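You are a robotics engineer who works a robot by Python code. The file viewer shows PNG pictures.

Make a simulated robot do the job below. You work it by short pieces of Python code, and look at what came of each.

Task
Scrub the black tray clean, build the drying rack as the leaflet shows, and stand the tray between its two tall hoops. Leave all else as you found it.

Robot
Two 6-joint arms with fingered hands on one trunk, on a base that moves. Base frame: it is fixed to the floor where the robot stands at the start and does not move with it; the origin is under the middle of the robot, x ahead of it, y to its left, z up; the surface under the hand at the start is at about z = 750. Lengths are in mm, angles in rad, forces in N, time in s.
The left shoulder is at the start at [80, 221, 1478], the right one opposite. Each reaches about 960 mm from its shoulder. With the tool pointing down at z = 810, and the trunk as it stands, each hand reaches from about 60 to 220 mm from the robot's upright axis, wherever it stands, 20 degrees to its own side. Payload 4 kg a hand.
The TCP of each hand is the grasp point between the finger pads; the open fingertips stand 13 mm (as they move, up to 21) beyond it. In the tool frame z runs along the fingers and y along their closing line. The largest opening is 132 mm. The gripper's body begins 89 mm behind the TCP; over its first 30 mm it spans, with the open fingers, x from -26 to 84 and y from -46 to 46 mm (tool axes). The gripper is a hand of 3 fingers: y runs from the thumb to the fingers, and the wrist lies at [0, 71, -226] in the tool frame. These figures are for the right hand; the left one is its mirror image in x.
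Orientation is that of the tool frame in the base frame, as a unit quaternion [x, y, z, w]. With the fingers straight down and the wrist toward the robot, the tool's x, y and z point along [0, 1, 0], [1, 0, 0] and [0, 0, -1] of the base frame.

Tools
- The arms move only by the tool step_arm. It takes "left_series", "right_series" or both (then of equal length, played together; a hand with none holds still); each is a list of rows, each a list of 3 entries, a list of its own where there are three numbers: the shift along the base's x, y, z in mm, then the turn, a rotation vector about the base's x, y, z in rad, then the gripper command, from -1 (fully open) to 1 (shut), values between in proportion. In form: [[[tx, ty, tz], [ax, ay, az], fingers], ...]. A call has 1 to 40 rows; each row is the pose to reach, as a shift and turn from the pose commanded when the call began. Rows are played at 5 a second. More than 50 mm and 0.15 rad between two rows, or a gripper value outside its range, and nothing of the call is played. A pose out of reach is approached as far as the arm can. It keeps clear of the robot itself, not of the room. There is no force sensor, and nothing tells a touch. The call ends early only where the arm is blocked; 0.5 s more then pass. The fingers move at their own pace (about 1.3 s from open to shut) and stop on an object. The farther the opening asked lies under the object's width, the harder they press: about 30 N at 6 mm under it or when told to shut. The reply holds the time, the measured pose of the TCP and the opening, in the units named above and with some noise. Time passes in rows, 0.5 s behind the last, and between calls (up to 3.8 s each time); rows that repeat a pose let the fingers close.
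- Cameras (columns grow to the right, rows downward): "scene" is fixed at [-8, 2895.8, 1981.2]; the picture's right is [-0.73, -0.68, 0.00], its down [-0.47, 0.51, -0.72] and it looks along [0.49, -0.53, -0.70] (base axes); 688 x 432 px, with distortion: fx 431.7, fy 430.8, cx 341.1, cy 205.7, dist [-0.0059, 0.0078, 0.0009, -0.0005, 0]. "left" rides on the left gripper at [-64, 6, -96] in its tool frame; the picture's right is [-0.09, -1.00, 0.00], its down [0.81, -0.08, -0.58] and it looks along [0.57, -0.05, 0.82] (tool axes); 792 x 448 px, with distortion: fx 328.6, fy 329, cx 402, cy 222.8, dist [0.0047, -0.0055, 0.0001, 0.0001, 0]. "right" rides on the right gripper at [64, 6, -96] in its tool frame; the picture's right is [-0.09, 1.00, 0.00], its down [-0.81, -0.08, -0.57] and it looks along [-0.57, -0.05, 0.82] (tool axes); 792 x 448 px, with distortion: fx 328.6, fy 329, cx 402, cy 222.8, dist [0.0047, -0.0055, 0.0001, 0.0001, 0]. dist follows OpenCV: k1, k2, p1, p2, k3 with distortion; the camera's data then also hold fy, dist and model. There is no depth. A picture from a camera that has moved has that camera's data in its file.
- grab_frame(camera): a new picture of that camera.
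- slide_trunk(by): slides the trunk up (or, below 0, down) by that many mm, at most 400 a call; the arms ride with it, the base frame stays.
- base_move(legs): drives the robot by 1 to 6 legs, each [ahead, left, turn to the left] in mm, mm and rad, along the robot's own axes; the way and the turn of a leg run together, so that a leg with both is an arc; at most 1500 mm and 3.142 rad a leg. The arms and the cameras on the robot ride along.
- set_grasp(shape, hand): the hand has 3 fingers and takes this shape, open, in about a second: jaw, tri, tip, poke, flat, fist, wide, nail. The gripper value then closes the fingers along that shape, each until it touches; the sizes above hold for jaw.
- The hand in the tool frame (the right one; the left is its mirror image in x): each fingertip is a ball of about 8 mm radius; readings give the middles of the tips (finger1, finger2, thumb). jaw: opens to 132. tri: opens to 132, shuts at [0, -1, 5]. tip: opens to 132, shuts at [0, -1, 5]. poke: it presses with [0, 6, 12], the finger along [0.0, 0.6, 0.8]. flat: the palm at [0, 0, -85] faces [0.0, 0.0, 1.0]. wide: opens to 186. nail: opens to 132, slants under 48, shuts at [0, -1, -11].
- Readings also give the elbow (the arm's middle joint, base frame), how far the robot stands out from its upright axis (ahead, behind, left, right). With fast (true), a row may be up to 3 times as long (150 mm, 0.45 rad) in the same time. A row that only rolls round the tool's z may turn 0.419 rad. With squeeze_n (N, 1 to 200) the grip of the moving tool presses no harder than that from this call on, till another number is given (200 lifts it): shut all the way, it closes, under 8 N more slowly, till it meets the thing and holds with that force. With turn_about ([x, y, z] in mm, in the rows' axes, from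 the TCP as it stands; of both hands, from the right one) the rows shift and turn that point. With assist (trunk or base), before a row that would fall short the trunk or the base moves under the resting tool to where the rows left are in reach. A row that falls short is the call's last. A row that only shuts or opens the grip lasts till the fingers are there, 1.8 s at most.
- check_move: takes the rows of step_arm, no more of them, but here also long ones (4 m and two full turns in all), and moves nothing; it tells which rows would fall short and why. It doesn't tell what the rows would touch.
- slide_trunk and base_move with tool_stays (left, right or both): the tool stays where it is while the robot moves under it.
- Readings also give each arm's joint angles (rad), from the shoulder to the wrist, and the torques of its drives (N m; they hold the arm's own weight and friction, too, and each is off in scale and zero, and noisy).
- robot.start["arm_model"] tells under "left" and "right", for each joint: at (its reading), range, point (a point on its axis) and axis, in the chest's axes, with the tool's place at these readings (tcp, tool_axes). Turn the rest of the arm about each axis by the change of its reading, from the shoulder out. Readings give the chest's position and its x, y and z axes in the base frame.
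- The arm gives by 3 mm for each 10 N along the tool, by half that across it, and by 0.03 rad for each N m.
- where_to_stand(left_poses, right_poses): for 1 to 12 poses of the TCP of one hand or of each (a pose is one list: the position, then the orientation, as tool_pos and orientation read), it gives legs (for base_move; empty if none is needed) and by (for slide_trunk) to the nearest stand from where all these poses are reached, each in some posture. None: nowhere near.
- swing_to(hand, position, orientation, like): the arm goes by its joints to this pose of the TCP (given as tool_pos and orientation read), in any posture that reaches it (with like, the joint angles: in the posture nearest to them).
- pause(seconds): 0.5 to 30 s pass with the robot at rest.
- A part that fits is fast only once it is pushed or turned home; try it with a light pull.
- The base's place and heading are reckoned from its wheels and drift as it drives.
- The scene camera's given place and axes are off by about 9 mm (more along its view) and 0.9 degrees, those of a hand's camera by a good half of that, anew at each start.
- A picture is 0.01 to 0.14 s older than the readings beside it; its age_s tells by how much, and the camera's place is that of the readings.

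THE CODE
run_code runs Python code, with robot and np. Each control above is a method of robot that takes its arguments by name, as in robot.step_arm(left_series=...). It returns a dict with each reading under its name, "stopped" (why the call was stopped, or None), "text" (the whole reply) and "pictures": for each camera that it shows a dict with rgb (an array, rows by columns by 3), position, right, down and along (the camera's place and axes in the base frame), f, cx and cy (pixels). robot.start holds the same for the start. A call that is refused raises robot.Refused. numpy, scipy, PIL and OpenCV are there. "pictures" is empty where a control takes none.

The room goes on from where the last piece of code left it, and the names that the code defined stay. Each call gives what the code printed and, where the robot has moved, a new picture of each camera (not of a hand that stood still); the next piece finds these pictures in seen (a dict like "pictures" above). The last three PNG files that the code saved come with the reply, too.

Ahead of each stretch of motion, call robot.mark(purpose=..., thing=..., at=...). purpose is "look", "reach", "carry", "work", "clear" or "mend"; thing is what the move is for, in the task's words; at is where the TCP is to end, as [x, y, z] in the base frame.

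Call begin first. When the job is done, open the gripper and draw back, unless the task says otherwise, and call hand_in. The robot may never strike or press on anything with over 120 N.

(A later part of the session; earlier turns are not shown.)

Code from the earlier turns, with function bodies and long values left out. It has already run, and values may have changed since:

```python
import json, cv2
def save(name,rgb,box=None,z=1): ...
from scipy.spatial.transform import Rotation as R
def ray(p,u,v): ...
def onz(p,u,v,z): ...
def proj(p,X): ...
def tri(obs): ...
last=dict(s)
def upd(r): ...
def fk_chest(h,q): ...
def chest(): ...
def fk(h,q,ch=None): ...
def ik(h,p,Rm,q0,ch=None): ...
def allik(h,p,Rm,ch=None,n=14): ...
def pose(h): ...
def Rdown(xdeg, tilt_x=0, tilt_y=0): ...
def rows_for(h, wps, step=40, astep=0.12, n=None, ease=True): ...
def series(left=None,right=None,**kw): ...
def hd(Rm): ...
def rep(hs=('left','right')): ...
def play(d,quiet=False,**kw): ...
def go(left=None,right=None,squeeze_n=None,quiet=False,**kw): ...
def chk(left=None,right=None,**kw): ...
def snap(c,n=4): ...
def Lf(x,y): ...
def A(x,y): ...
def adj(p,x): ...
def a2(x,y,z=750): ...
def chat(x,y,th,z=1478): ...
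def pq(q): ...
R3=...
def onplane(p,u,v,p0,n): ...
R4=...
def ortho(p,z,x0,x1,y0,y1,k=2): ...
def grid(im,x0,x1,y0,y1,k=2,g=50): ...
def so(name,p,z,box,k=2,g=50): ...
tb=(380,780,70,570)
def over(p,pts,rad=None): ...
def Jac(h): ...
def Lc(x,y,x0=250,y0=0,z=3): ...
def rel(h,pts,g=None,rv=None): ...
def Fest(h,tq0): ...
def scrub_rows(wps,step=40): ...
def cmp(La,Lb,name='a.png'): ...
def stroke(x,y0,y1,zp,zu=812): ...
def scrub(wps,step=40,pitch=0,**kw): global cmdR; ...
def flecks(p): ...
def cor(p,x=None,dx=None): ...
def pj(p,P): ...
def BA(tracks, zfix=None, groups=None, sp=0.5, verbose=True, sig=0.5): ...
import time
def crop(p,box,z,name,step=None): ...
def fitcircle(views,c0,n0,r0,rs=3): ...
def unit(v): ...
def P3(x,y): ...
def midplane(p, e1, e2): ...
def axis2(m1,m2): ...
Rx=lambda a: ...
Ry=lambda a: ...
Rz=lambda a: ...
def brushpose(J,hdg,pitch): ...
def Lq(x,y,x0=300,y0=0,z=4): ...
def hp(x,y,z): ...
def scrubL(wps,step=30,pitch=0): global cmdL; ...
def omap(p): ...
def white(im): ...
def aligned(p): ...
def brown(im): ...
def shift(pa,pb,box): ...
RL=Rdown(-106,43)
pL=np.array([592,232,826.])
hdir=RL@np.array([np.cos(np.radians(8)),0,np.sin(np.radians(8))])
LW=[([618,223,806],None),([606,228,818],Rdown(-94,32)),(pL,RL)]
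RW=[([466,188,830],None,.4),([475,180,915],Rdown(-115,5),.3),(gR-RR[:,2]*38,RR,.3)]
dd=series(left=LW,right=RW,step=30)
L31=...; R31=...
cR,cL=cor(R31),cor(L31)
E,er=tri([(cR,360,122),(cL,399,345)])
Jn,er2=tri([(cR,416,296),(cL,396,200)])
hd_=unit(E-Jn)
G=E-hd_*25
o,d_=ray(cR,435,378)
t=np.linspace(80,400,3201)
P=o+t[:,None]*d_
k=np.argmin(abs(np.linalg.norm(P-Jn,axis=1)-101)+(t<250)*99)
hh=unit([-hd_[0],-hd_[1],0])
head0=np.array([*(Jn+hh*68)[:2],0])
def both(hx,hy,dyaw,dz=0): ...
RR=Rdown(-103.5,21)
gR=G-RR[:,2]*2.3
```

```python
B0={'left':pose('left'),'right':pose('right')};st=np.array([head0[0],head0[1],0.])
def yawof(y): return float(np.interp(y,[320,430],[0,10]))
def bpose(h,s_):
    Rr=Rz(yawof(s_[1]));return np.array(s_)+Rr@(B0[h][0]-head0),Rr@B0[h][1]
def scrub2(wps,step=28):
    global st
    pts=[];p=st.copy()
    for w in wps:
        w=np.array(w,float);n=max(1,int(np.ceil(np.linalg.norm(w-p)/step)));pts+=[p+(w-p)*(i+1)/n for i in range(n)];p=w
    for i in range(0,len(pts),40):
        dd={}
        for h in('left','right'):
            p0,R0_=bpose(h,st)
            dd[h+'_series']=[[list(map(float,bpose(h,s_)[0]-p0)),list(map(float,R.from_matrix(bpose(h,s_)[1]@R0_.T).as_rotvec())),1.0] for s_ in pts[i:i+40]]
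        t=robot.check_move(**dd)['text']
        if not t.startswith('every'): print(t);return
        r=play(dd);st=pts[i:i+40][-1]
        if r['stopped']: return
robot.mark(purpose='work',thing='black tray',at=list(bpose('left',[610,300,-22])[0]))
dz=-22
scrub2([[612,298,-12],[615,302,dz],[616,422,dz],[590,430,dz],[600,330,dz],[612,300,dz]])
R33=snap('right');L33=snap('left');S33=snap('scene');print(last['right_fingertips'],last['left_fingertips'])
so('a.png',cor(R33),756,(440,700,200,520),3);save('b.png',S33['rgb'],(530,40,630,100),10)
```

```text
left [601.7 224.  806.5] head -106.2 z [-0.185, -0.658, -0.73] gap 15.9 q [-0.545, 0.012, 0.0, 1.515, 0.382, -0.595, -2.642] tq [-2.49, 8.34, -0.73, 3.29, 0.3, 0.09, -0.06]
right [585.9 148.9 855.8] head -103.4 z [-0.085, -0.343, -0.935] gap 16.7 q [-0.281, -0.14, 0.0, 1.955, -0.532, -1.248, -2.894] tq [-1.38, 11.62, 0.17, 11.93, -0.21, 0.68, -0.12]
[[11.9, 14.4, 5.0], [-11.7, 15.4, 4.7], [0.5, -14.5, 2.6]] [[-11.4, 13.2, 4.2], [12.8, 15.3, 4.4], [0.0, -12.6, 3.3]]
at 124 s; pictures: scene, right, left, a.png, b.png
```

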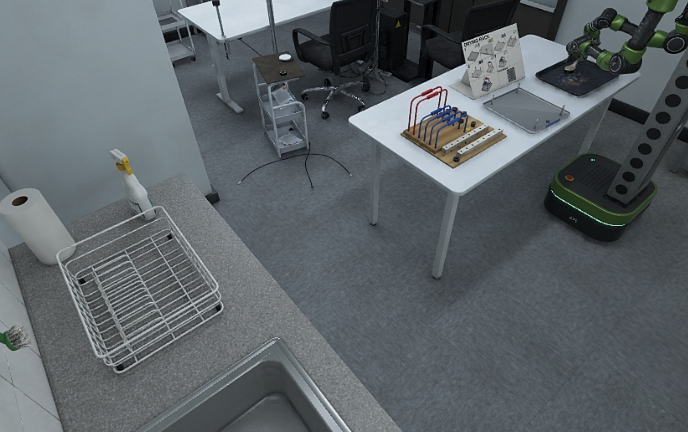

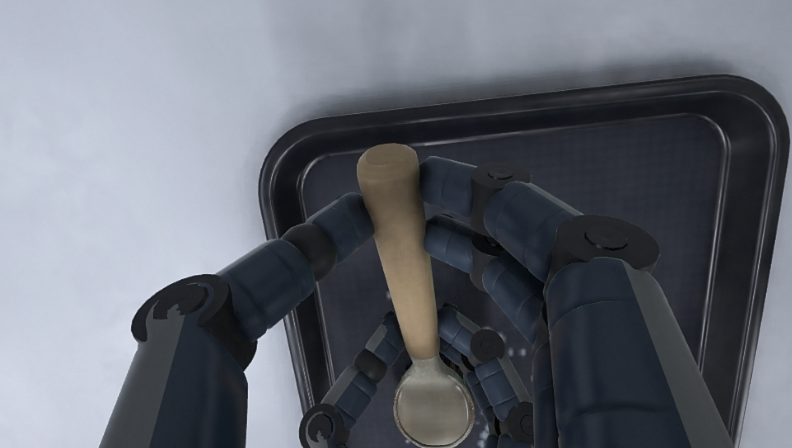

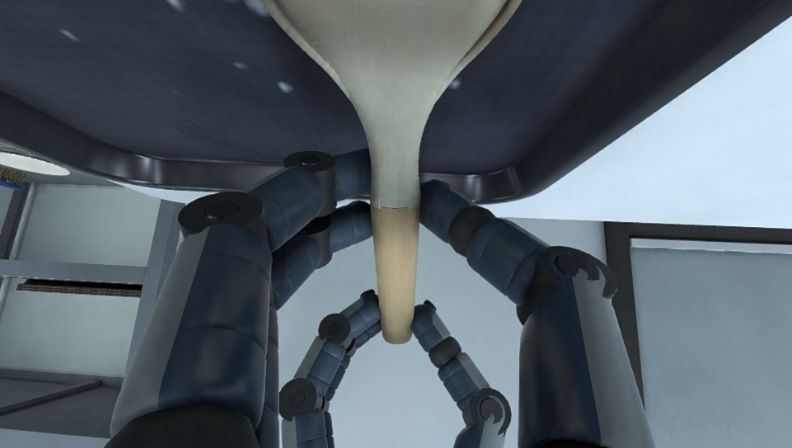

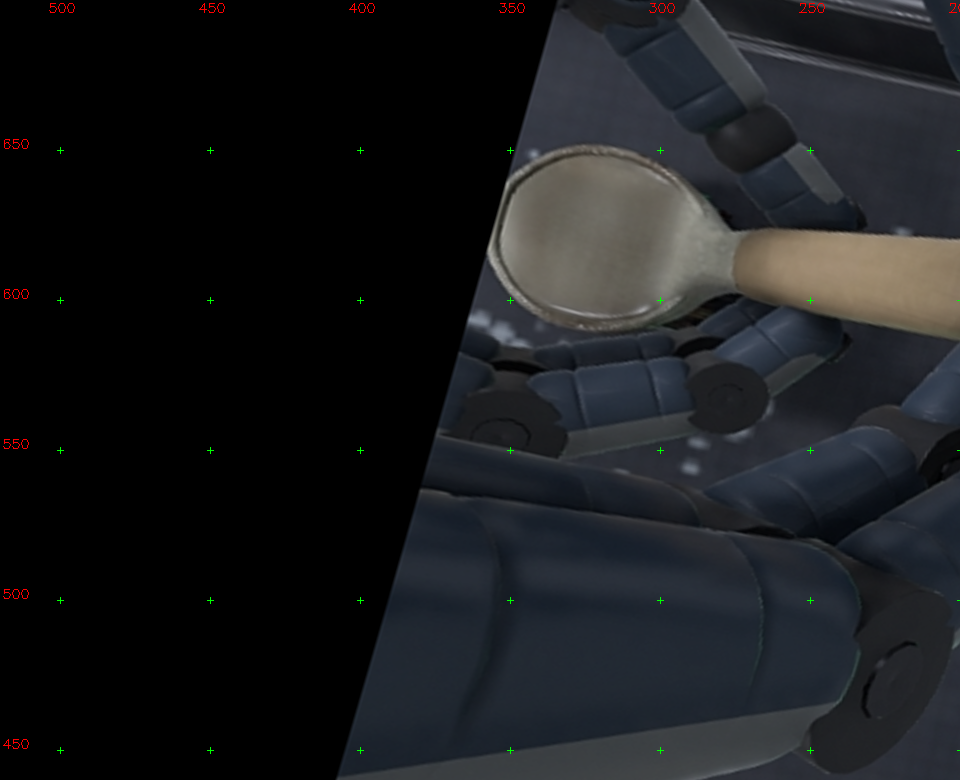

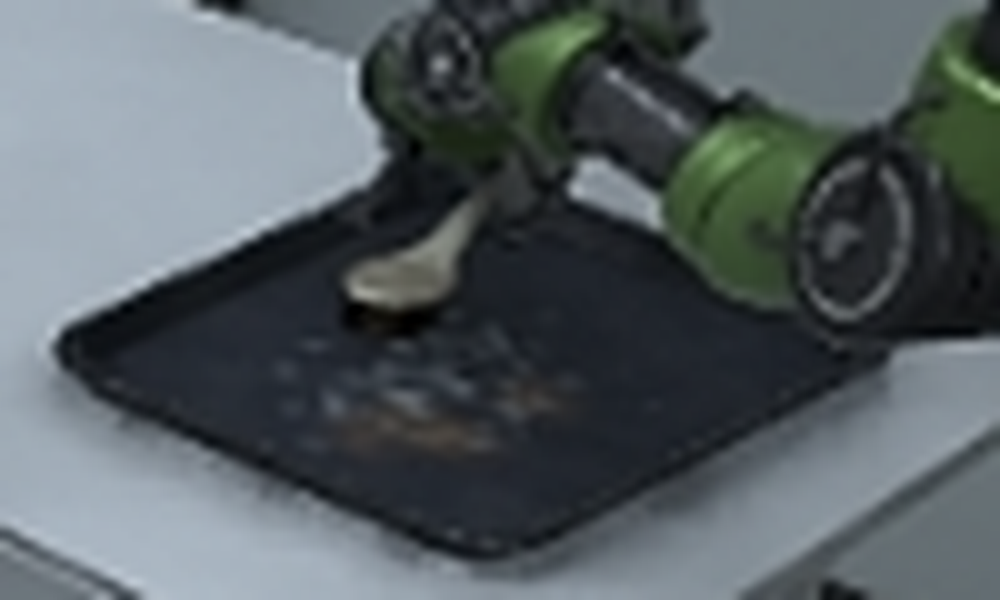

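```python
dz=-26
scrub2([[590,300,dz],[588,432,dz],[570,436,dz],[566,370,dz],[552,370,dz],[552,430,dz],[534,420,dz],[532,300,dz],[512,300,dz],[516,405,dz],[530,408,dz],[506,310,dz],[515,280,dz],[560,275,dz],[615,295,dz]])
R34=snap('right');L34=snap('left');S34=snap('scene',10);print(last['right_fingertips'],last['left_fingertips'])
save('b.png',(255*(S34['rgb']/255)**.7).astype(np.uint8),(530,40,630,100),12)
```

```text
left [605.1 217.  802.1] head -106.0 z [-0.191, -0.658, -0.728] gap 15.9 q [-0.548, 0.031, 0.0, 1.485, 0.387, -0.586, -2.644] tq [-1.55, 8.59, -0.84, 3.75, 0.26, 0.14, -0.21]
right [591.5 142.9 851.7] head -103.2 z [-0.08, -0.352, -0.933] gap 16.6 q [-0.267, -0.138, 0.0, 1.939, -0.529, -1.225, -2.906] tq [-1.94, 11.09, 0.39, 11.81, 0.32, 0.67, 0.13]
[[12.3, 13.8, 4.2], [-11.7, 15.4, 4.7], [0.5, -14.5, 2.6]] [[-11.8, 11.9, 3.7], [12.8, 15.3, 4.4], [0.6, -13.1, 1.8]]
at 132 s; pictures: scene, right, left, b.png
```

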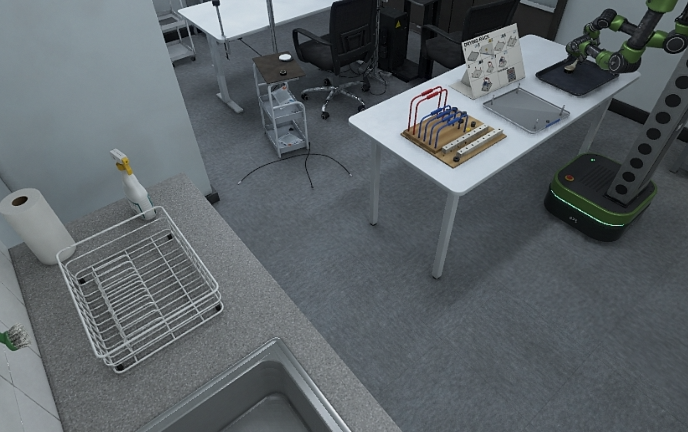

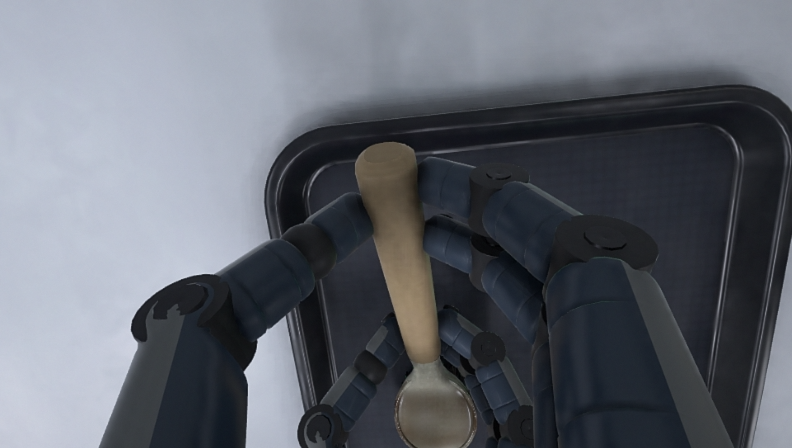

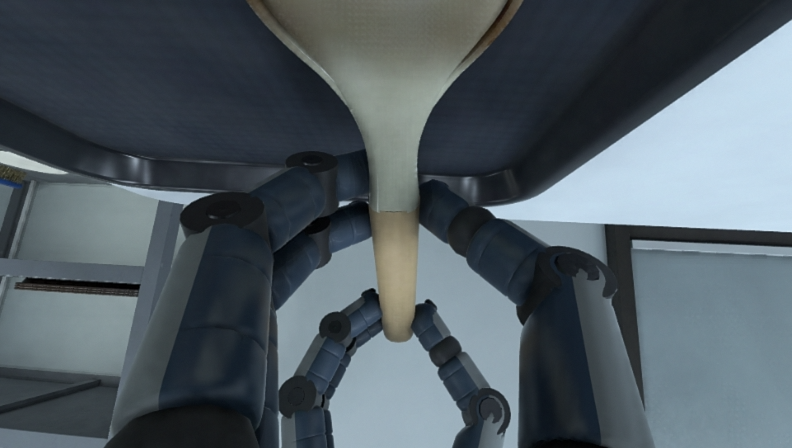

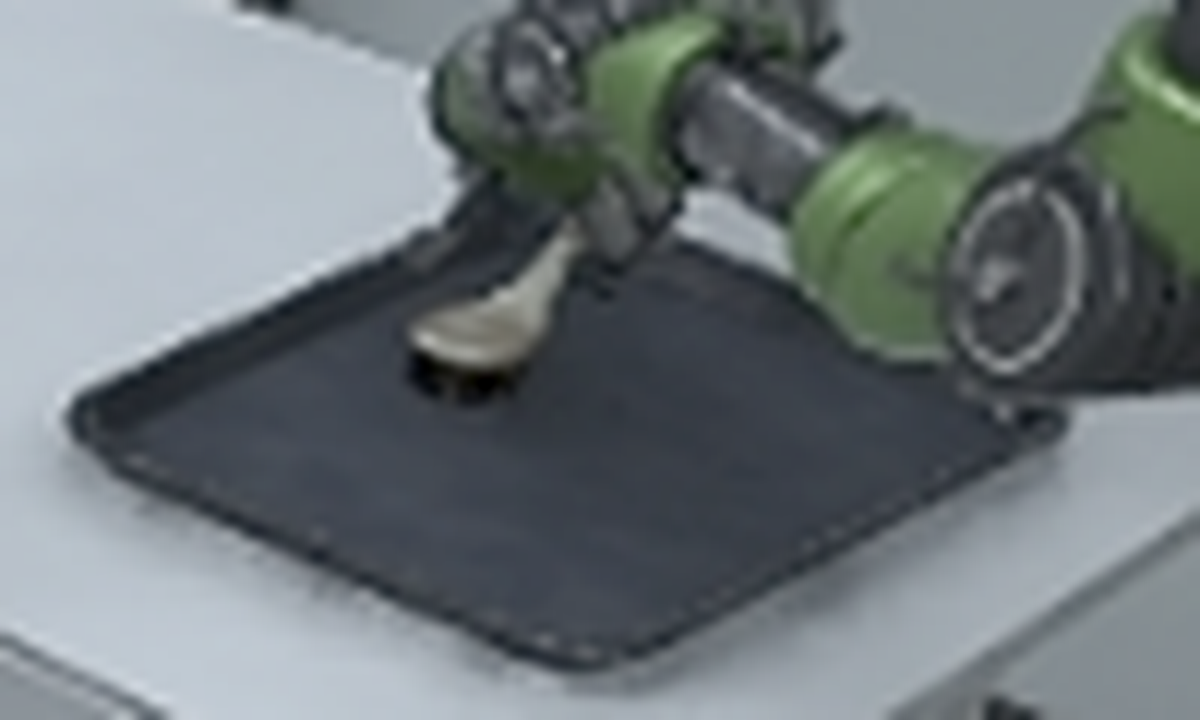

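```python
robot.mark(purpose='carry',thing='brush',at=[805,295,772])
play({**rel('left',[[0,0,10],[0,0,22],[0,0,26],[0,0,26]]),**rel('right',[[0,0,10],[0,0,22],[0,0,26],[0,0,26]],g=[1,1,.6,.25])},quiet=True)
p,Rm=pose('right');pl,Rl=pose('left')
RW=[(p-Rm[:,2]*35,None,.2),([520,170,950],Rdown(-125,0),-.5),([480,210,940],Rdown(-150,-5),-1)]
LW=[(pl+[2,3,0],None),([680,270,835],Rdown(-100,28)),([790,295,810],Rdown(-97,12)),([805,295,786],Rdown(-97,9))]
dd=series(left=LW,right=RW,step=30); t=robot.check_move(**dd)['text']; print(t)
if t.startswith('every'):
    play(dd);R35=snap('right');L35=snap('left')
    so('a.png',cor(R35),756,tb)
```

```text
every row is in reach
left fingertips at the last pose, as now bent (base frame): [[794.0, 307.0, 780.0], [788.0, 284.0, 784.0], [818.0, 292.0, 783.0]]
right fingertips at the last pose, as now bent (base frame): [[454.0, 231.0, 936.0], [475.0, 243.0, 938.0], [497.0, 180.0, 938.0]]
left [803.4 294.7 785.7] head -97.2 z [-0.02, -0.156, -0.988] gap 14.8 q [-0.426, 0.483, 0.0, 0.983, -0.253, -0.787, -2.512] tq [-0.18, 17.65, 0.11, 6.9, 0.25, 0.22, -0.08]
right [480.7 209.5 941.6] head -150.0 z [0.072, 0.042, -0.997] gap 131.9 q [-0.426, -0.354, 0.0, 2.436, -0.663, -1.747, -2.032] tq [-0.97, 3.25, 0.21, 9.83, -0.44, 0.19, -0.24]
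at 137 s; pictures: scene, right, left, a.png
```

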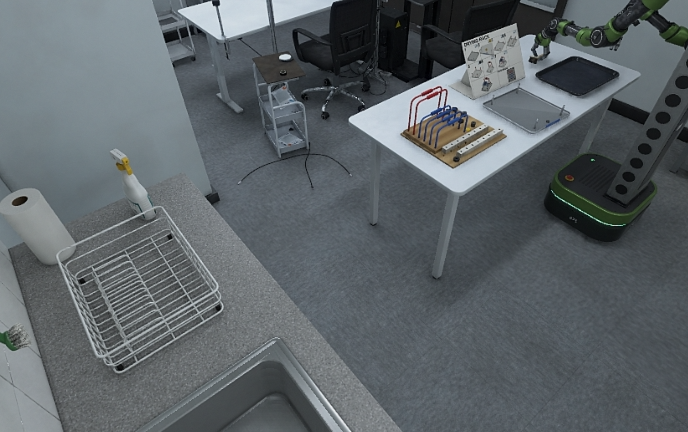

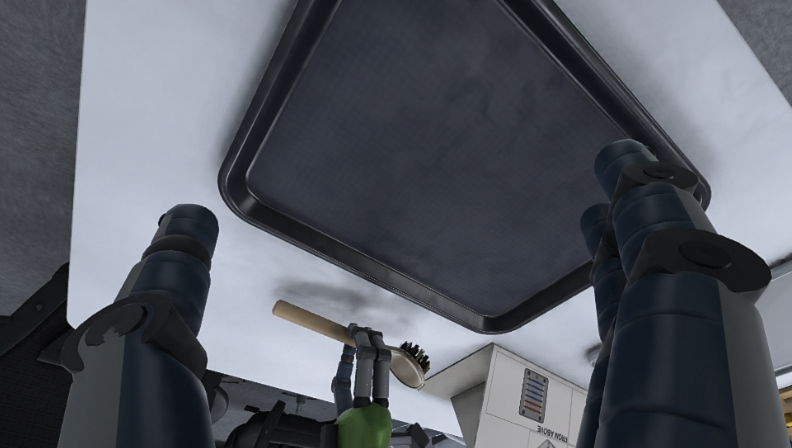

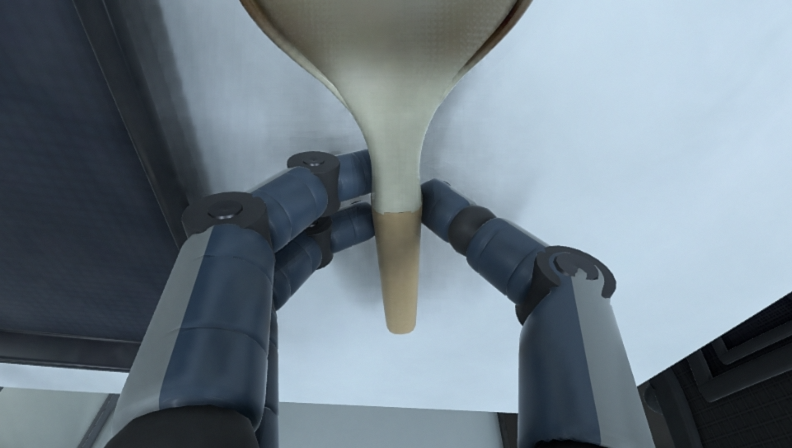

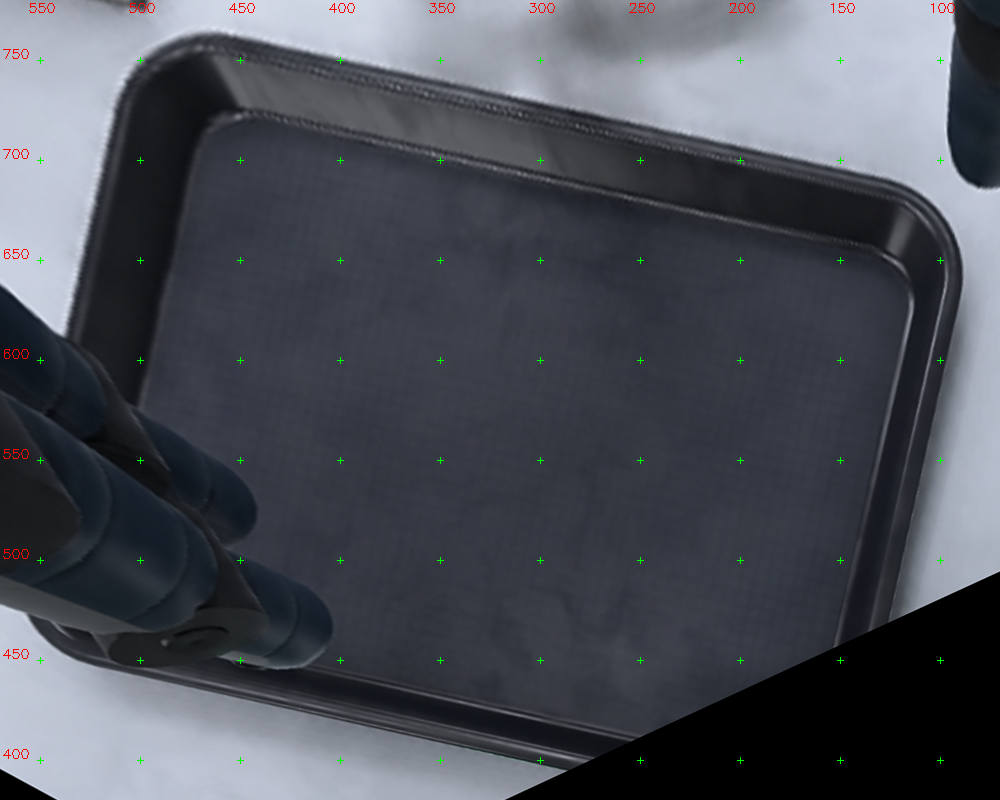

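```python
cR,cL=cor(R35),cor(L35)
E,er=tri([(cR,276,308),(cL,401.5,326)]);print(E,er)
p,Rm=pose('left');Jw=p+Rm@[-6,0,-2];n=unit(np.cross(E-Jw,[0,0,1]))
print(Jw,'tab',onplane(cR,423,386,Jw,n),'heel',onplane(cR,407,342,Jw,n),onplane(cR,407,342,Jw-n*10*np.sign(n[0]),n))
print('table',tri([(cR,493,343),(cor(R4),470,333),(cor(R3),443,351)]))
crop(R35,(260,280,450,400),7,'a.png')
im=omap(R35);save('b.png',cv2.applyColorMap(brown(im),cv2.COLORMAP_JET)[...,::-1].copy())
```

```text
[799.12 181.57 776.24] [np.float64(0.5540792034755511), np.float64(0.554079203475587)]
[804.19 300.89 786.73] tab [808.09 392.85 828.98] heel [807.11 369.6  771.43] [796.89 364.68 778.21]
table (array([777.84, 502.42, 755.93]), [np.float64(0.3733541660778876), np.float64(0.6179473972879039), np.float64(0.6261318347064366)])
at 137 s; pictures: a.png, b.png
```

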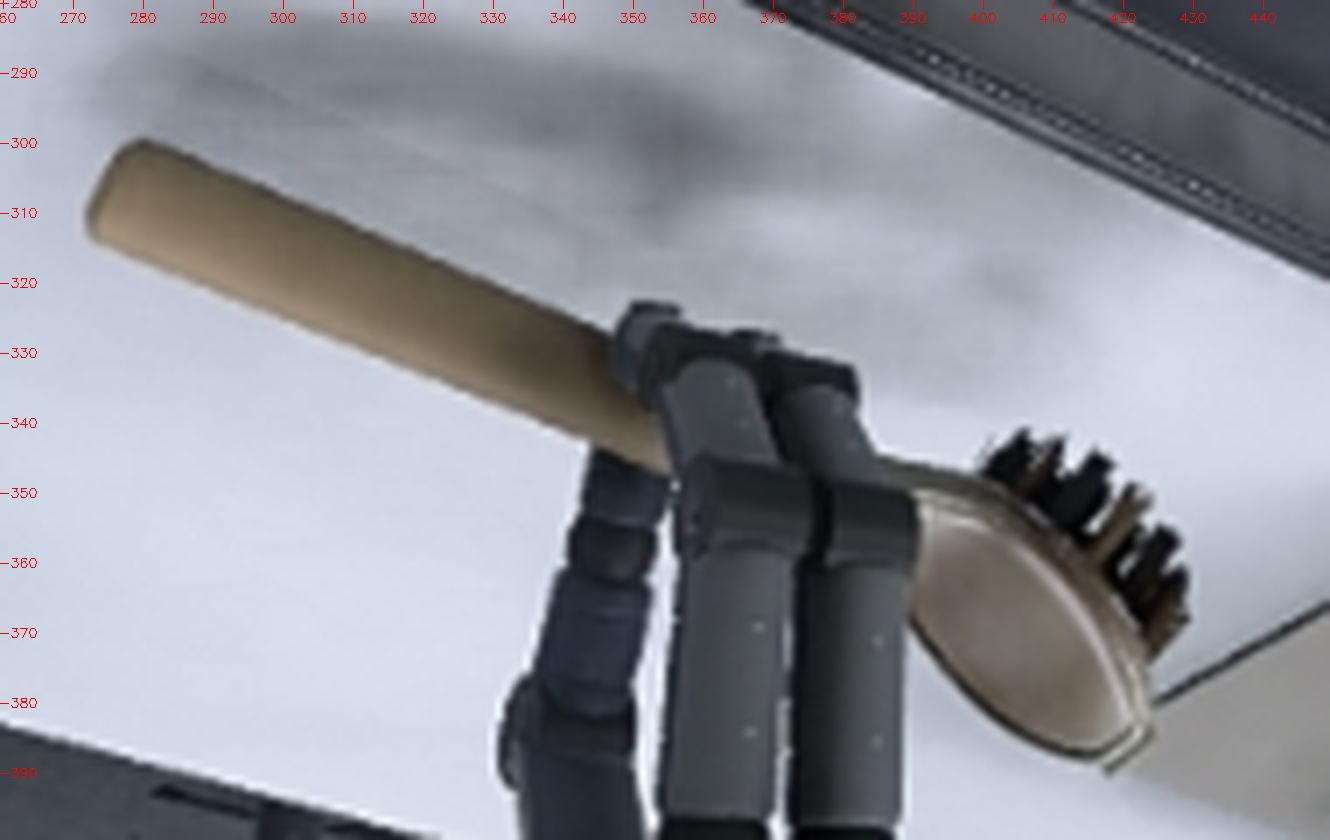

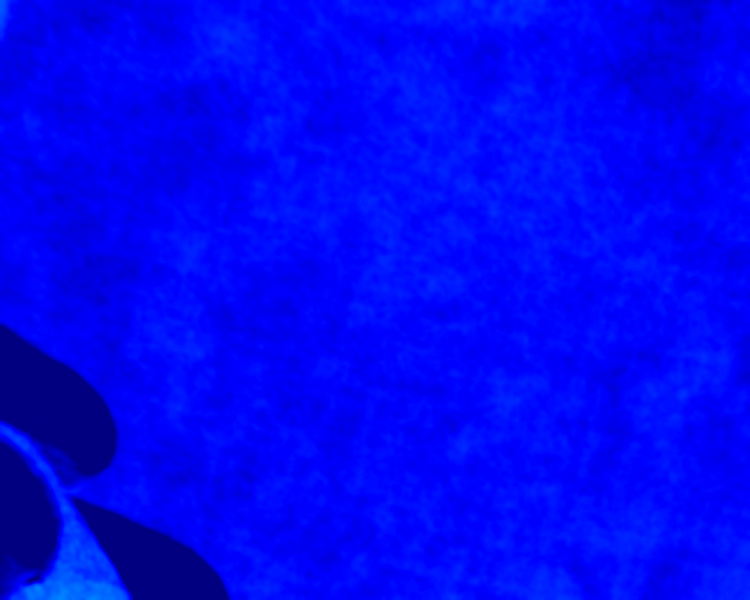

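```python
p,Rm=pose('left')
go(left=[([805.5,294,768.8],Rdown(-99,11))],step=9)
robot.mark(purpose='clear',thing='brush',at=[800,300,830])
play(rel('left',[[0,0,0],[0,0,0],[0,0,1],[0,0,15],[-3,3,45]],g=[.75,.6,.4,.3,.2]))
R36=snap('right');L36=snap('left');crop(R36,(260,260,450,400),6,'a.png')
```

```text
left [806.4 294.4 768.8] head -98.9 z [-0.029, -0.19, -0.981] gap 14.8 q [-0.407, 0.497, 0.0, 0.906, -0.194, -0.698, -2.555] tq [-0.51, 18.38, -0.44, 6.42, 0.09, 0.34, -0.12]
left [803.  295.5 813.7] head -98.9 z [-0.028, -0.191, -0.981] gap 52.5 q [-0.407, 0.45, 0.0, 1.114, -0.166, -0.855, -2.597] tq [-0.75, 17.36, -0.48, 6.53, 0.18, 0.22, -0.11]
at 140 s; pictures: scene, left, a.png
```

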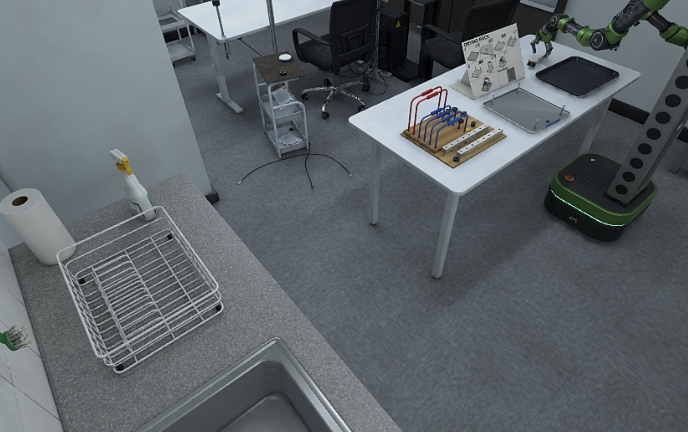

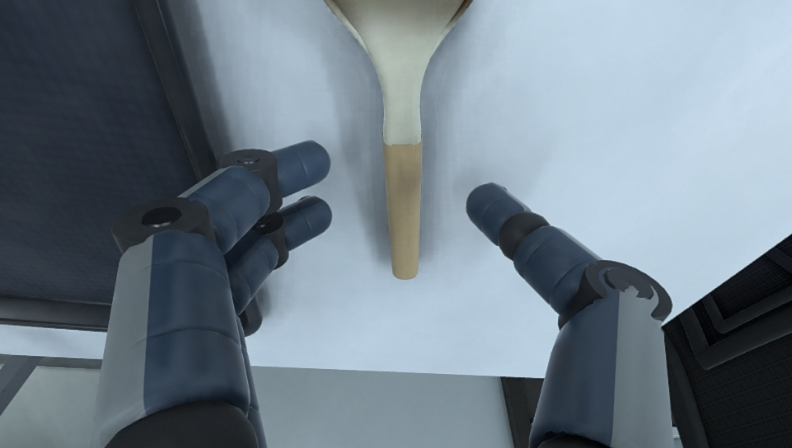

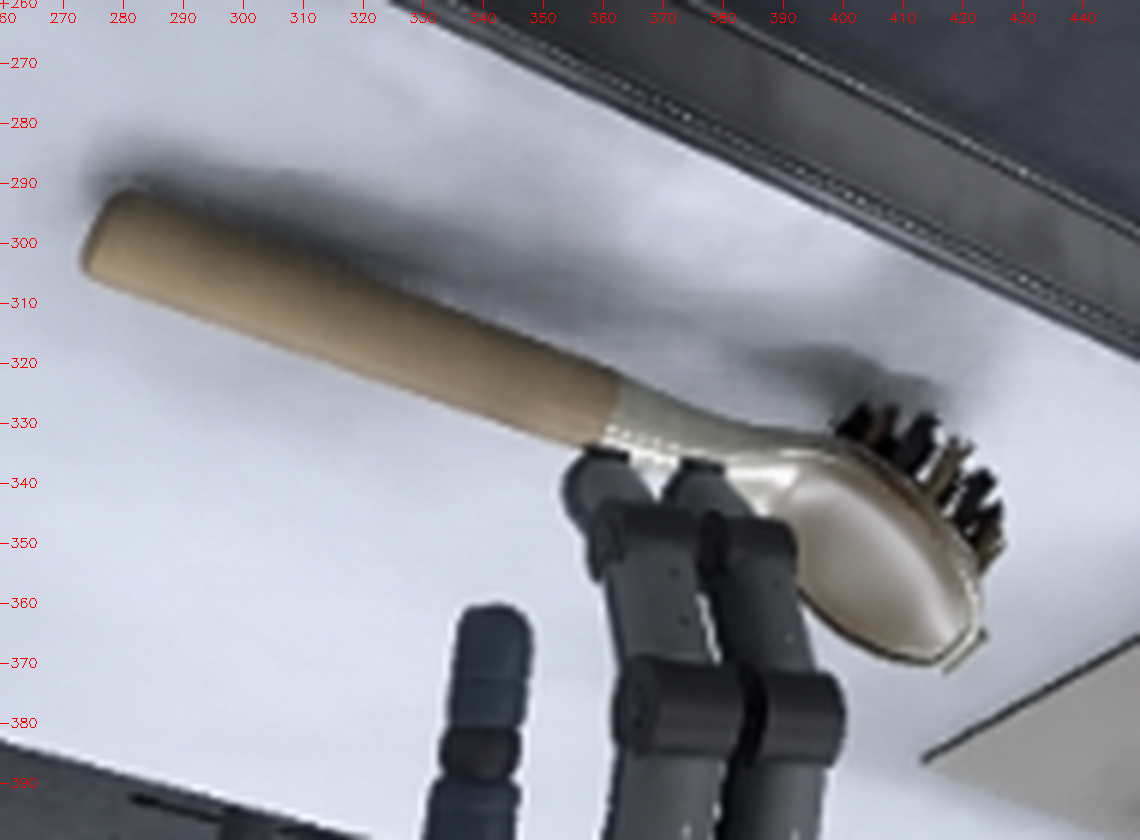

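```python
robot.mark(purpose='reach',thing='yellow plug',at=[580,840,960])
LW=[([740,330,890],Rdown(-80,8),-.2),([600,480,940],Rdown(-45,3),-.8),([490,630,950],Rdown(-15,0),-1)]
RW=[([476,330,870],Rdown(-108,-22),-1)]
dd=series(left=LW,right=RW,step=42); t=robot.check_move(**dd)['text']; print(t)
if t.startswith('every'):
    play(dd)
    r=upd(robot.base_move(legs=[[52,221,0]]));print(r['stopped'],r['robot x, y, heading']);rep()
    L40=snap('left');R40=snap('right');S40=snap('scene',8)
```

```text
left hand would fall short: row 13, 14 (row 13: joint 5 at its end (1 is at the shoulder); short by 39.0 mm and 0.122 rad; the last pose is in reach with the trunk moved by 50.0 mm; with assist the robot looks for a place from which the rows are in reach)
left fingertips at the last pose, as now bent (base frame): [[470.0, 602.0, 945.0], [493.0, 596.0, 945.0], [499.0, 665.0, 946.0]]
right fingertips at the last pose, as now bent (base frame): [[402.0, 344.0, 860.0], [409.0, 365.0, 869.0], [547.0, 308.0, 866.0]]
at 140 s; pictures: scene
```

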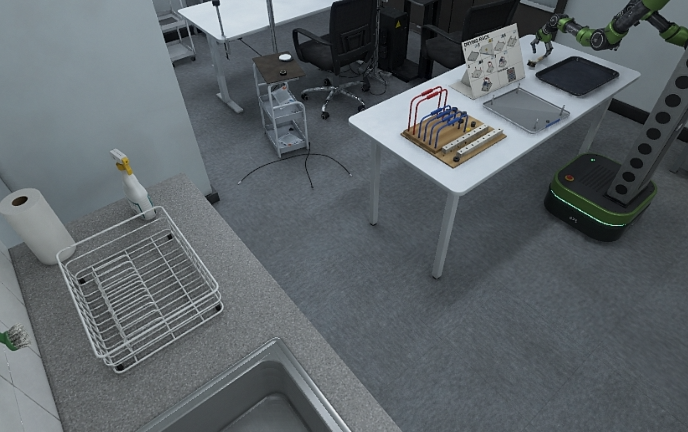

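```python
def fastik(h,p,Rm,ch):
    # analytic-ish: wrist point then position IK numerically seeded; returns q6<0 branch
    az=np.arctan2(*(ch[1].T@(p-ch[0]-ch[1]@[76,217 if h=='left' else -224,0]))[[1,0]])
    relh=((np.radians(hd(ch[1].T@Rm))-az+np.pi/2)%(2*np.pi))
    sg=1 if h=='left' else -1
    q0=np.array([sg*az,.2,0,1.4,-.6*np.sin(relh),-1.4,np.clip(-np.pi+relh,-2.9,2.9) if h=='left' else np.clip(np.pi-relh,-2.9,2.9)])
    return ik(h,p,Rm,q0,ch)
def feas(h,p,ch,hs=range(-120,260,20)):
    return ''.join('#' if fastik(h,np.array(p,float),Rdown(a),ch)[1]<1 else '.' for a in hs)
posts0={'FL':(786,898),'FR':(738,704),'NR':(467,765),'NL':(513,961)}
t0=time.time();print('headings -120..240 step 20')
for bxy in((256,645),(170,640),(130,660)):
  for zc in(1398,1480,1585):
    ch=chat(*bxy,-.16,zc);print(bxy,zc,{k:feas('left',[*v,805],ch) for k,v in posts0.items()})
print(time.time()-t0)
```

```text
headings -120..240 step 20
(256, 645) 1398 {'FL': '##.#####.......####', 'FR': '#######......######', 'NR': '#####........######', 'NL': '#########........##'}
(256, 645) 1480 {'FL': '##.#######...######', 'FR': '########....#######', 'NR': '#######....########', 'NL': '###########....####'}
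(256, 645) 1585 {'FL': '########......#####', 'FR': '#########..########', 'NR': '###################', 'NL': '###################'}
(170, 640) 1398 {'FL': '##.######.....#####', 'FR': '#######......######', 'NR': '######.......######', 'NL': '###.#####.......###'}
(170, 640) 1480 {'FL': '##.#######...######', 'FR': '###################', 'NR': '########....#######', 'NL': '###.######.....####'}
(170, 640) 1585 {'FL': '#####.............#', 'FR': '#####..........####', 'NR': '###################', 'NL': '###################'}
(130, 660) 1398 {'FL': '###################', 'FR': '########....#######', 'NR': '######.......######', 'NL': '########........###'}
(130, 660) 1480 {'FL': '#######........####', 'FR': '#######......######', 'NR': '#######.....#######', 'NL': '##########....#####'}
(130, 660) 1585 {'FL': '...................', 'FR': '###..............##', 'NR': '###################', 'NL': '###################'}
44.05917549133301
at 140 s; pictures: none, as the robot has not moved
```

```python
robot.mark(purpose='reach',thing='yellow plug',at=[610,900,920])
LW=[([740,340,880],Rdown(-80,8),-.2),([650,480,920],Rdown(-45,3),-.8),([580,575,920],Rdown(-22,0),-1)]
RW=[([520,235,865],Rdown(-112,-22),-1)]
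dd=series(left=LW,right=RW,step=42); t=robot.check_move(**dd)['text']; print(t)
if t.startswith('every'):
    play(dd)
    r=upd(robot.base_move(legs=[[-20,326,0]]));print(r['stopped'],r['robot x, y, heading']);rep()
    L40=snap('left');R40=snap('right');S40=snap('scene',8)
```

```text
every row is in reach
left fingertips at the last pose, as now bent (base frame): [[556.0, 550.0, 915.0], [579.0, 540.0, 915.0], [593.0, 609.0, 916.0]]
right fingertips at the last pose, as now bent (base frame): [[447.0, 254.0, 855.0], [456.0, 275.0, 864.0], [589.0, 208.0, 861.0]]
left [581.6 575.  921.1] head -22.1 z [-0.004, 0.003, -1.0] gap 132.1 q [-0.286, -0.154, 0.0, 2.208, -0.773, -1.972, -1.861] tq [-0.85, 5.82, -0.31, 5.07, -0.32, -0.21, -0.13]
right [518.5 235.  865.9] head -112.2 z [0.135, 0.351, -0.926] gap 131.9 q [-0.059, -0.461, 0.0, 2.231, 0.117, -1.0, -2.738] tq [-0.47, 1.21, 0.67, 11.08, 0.13, 0.56, -0.18]
None [201.3, 758.7, -0.165]
left [614.8 906.7 921.2] head -22.4 z [-0.004, -0.001, -1.0] gap 132.1 q [-0.29, -0.152, 0.0, 2.206, -0.775, -1.976, -1.859] tq [-1.76, 6.03, -0.29, 5.27, -0.31, -0.24, -0.05]
right [551.7 565.2 866.5] head -112.1 z [0.137, 0.348, -0.927] gap 131.9 q [-0.054, -0.461, 0.0, 2.231, 0.12, -1.0, -2.744] tq [-0.29, 0.75, -0.04, 10.48, 0.1, 0.57, -0.17]
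at 146 s; pictures: scene, right, left
```

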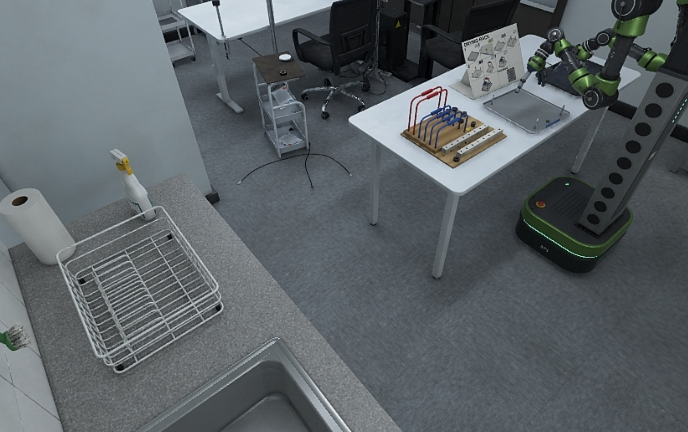

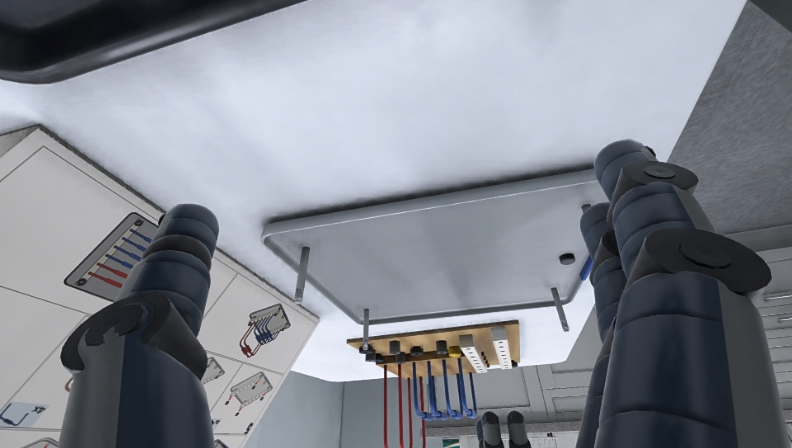

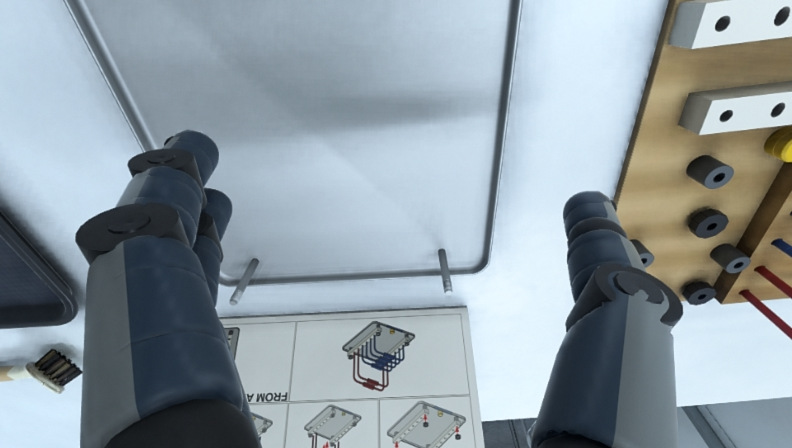

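```python
cL,cR=cor(L40),cor(R40)
crop(L40,(600,0,792,330),4,'a.png');crop(R40,(330,230,610,400),5.5,'b.png');crop(L40,(210,230,500,448),5,'c.png')
print('FL',tri([(cL,448.5,290),(cR,365,349)]),'FR',tri([(cL,233.5,302),(cR,298,303)]))
print('plug',tri([(cL,786,146),(cR,455,353)]),'sp',tri([(cL,719,177),(cR,442,352)]))
print('stub',onz(cR,567,260,763),'NL',onz(cR,566,330,806))
```

```text
FL (array([780.03, 902.57, 816.13]), [np.float64(0.7984730030376932), np.float64(0.7984730030378455)]) FR (array([733.19, 708.62, 817.41]), [np.float64(0.27106390993854385), np.float64(0.2710639099384164)])
plug (array([ 742.7 , 1200.54,  773.31]), [np.float64(0.6043142132668614), np.float64(0.6043142132670565)]) sp (array([ 752.67, 1147.17,  779.82]), [np.float64(0.5845615832152065), np.float64(0.5845615832152374)])
stub [489.6  868.93 763.  ] NL [ 513.18 1004.5   806.  ]
at 146 s; pictures: a.png, b.png, c.png
```

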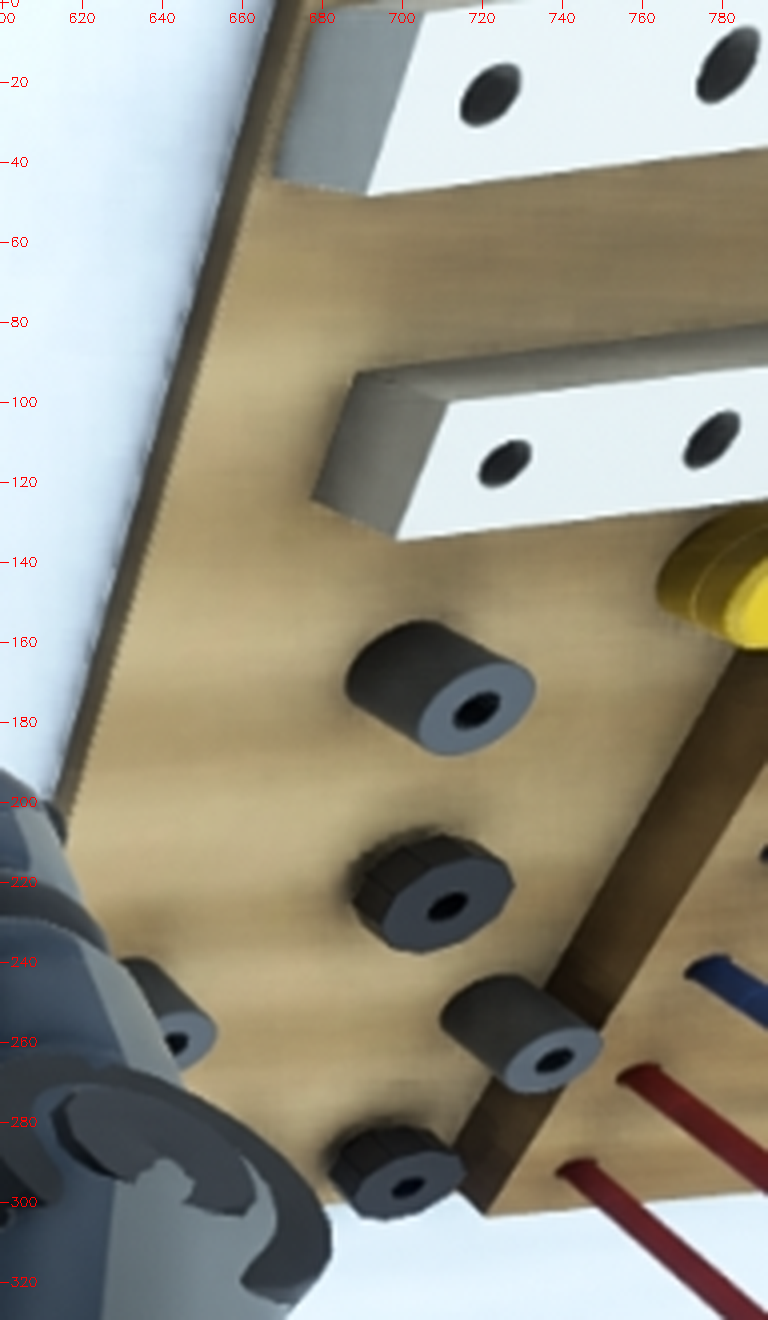

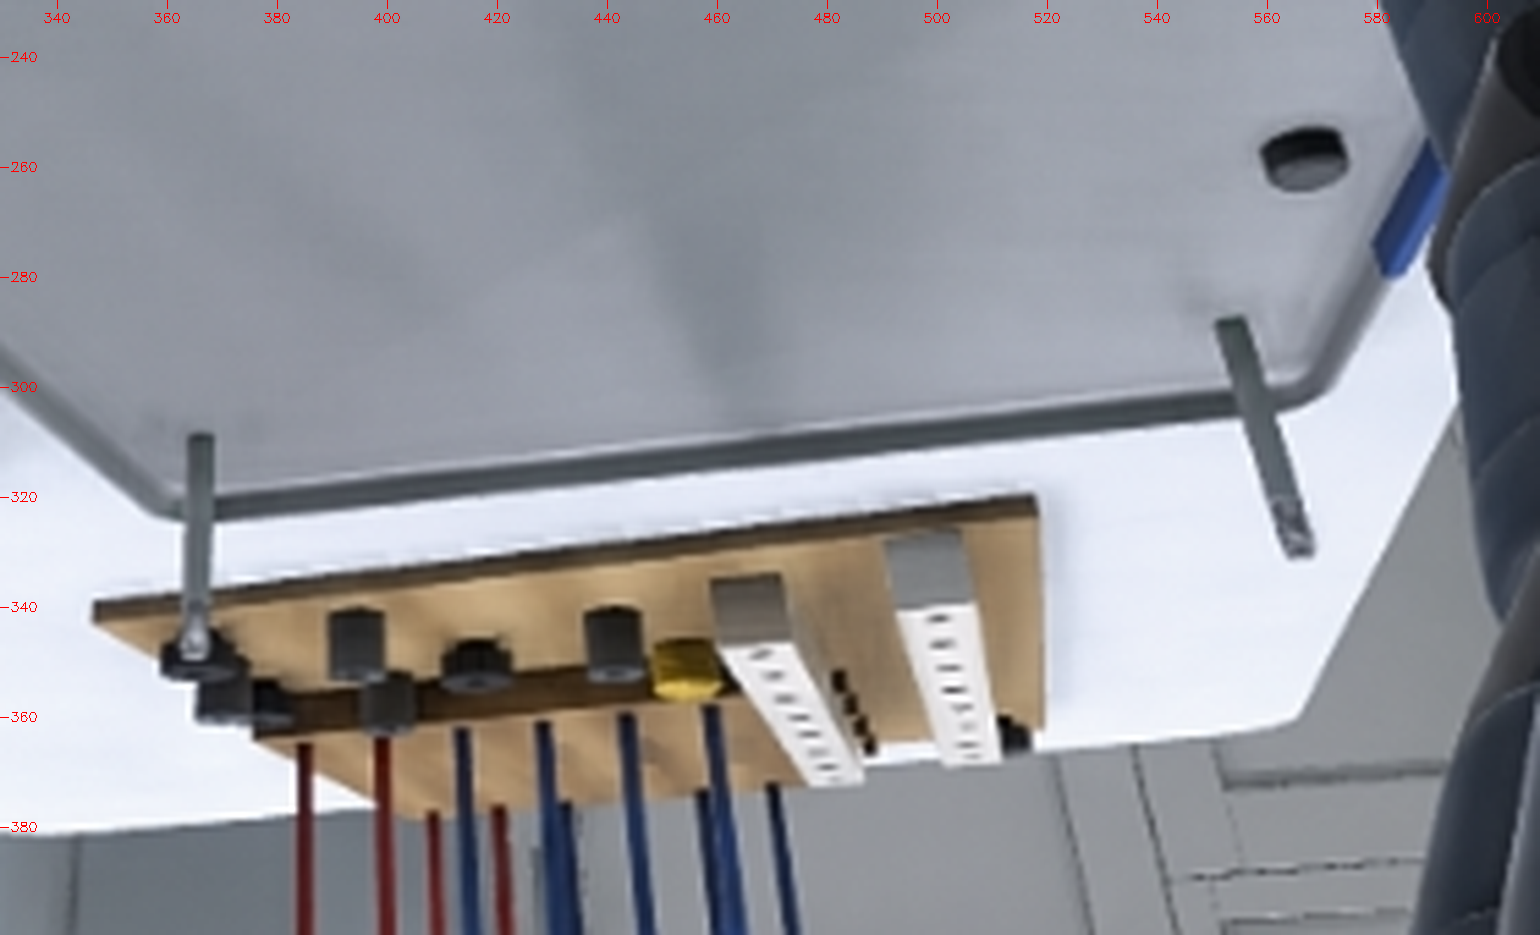

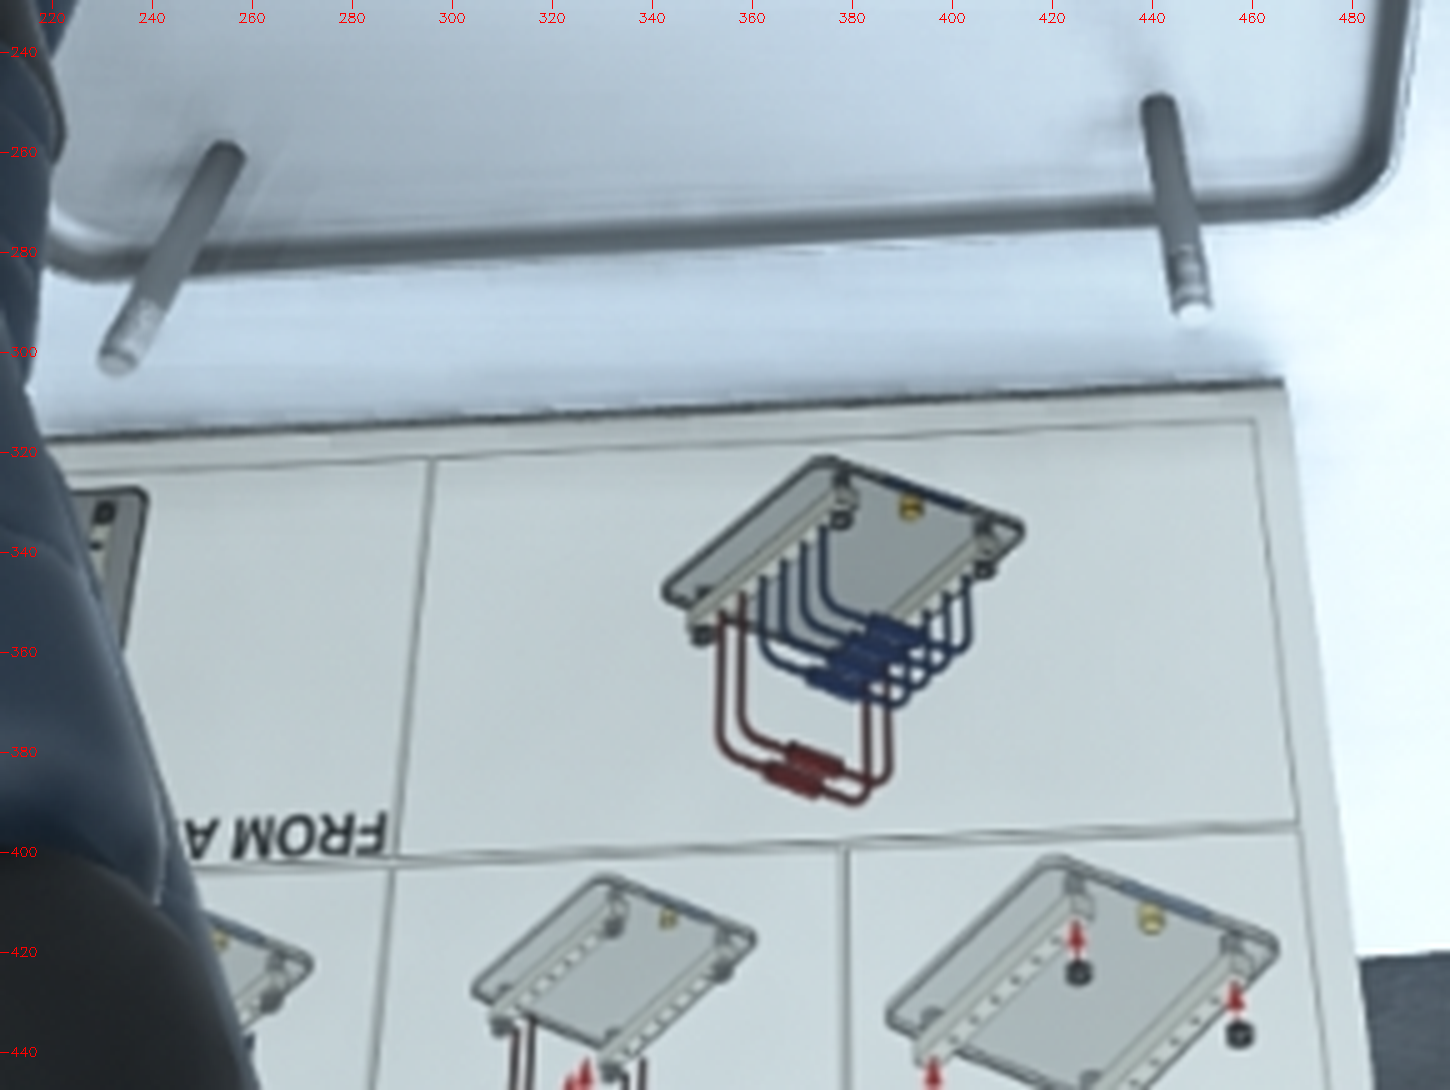

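```python
robot.mark(purpose='reach',thing='yellow plug',at=[742,1200,775])
LW=[([650,1060,905],Rdown(-14,4),-1),([690,1175,880],Rdown(-10,8),-.6)]
dd=series(left=LW,step=42); t=robot.check_move(**dd)['text']; print(t)
if t.startswith('every'):
    play(dd);L41=snap('left');R41=snap('right')
    so('a.png',cor(L41),778,(600,1020,1020,1480),2.4)
```

```text
every row is in reach
left fingertips at the last pose, as now bent (base frame): [[666.0, 1100.0, 872.0], [690.0, 1096.0, 876.0], [703.0, 1246.0, 876.0]]
left [ 689.9 1172.2  880.4] head -10.0 z [0.138, -0.022, -0.99] gap 101.0 q [0.562, -0.037, 0.0, 1.958, -0.51, -1.417, -2.149] tq [-0.67, 8.38, -0.09, 6.46, -0.22, 0.16, -0.06]
at 148 s; pictures: scene, left, a.png
```

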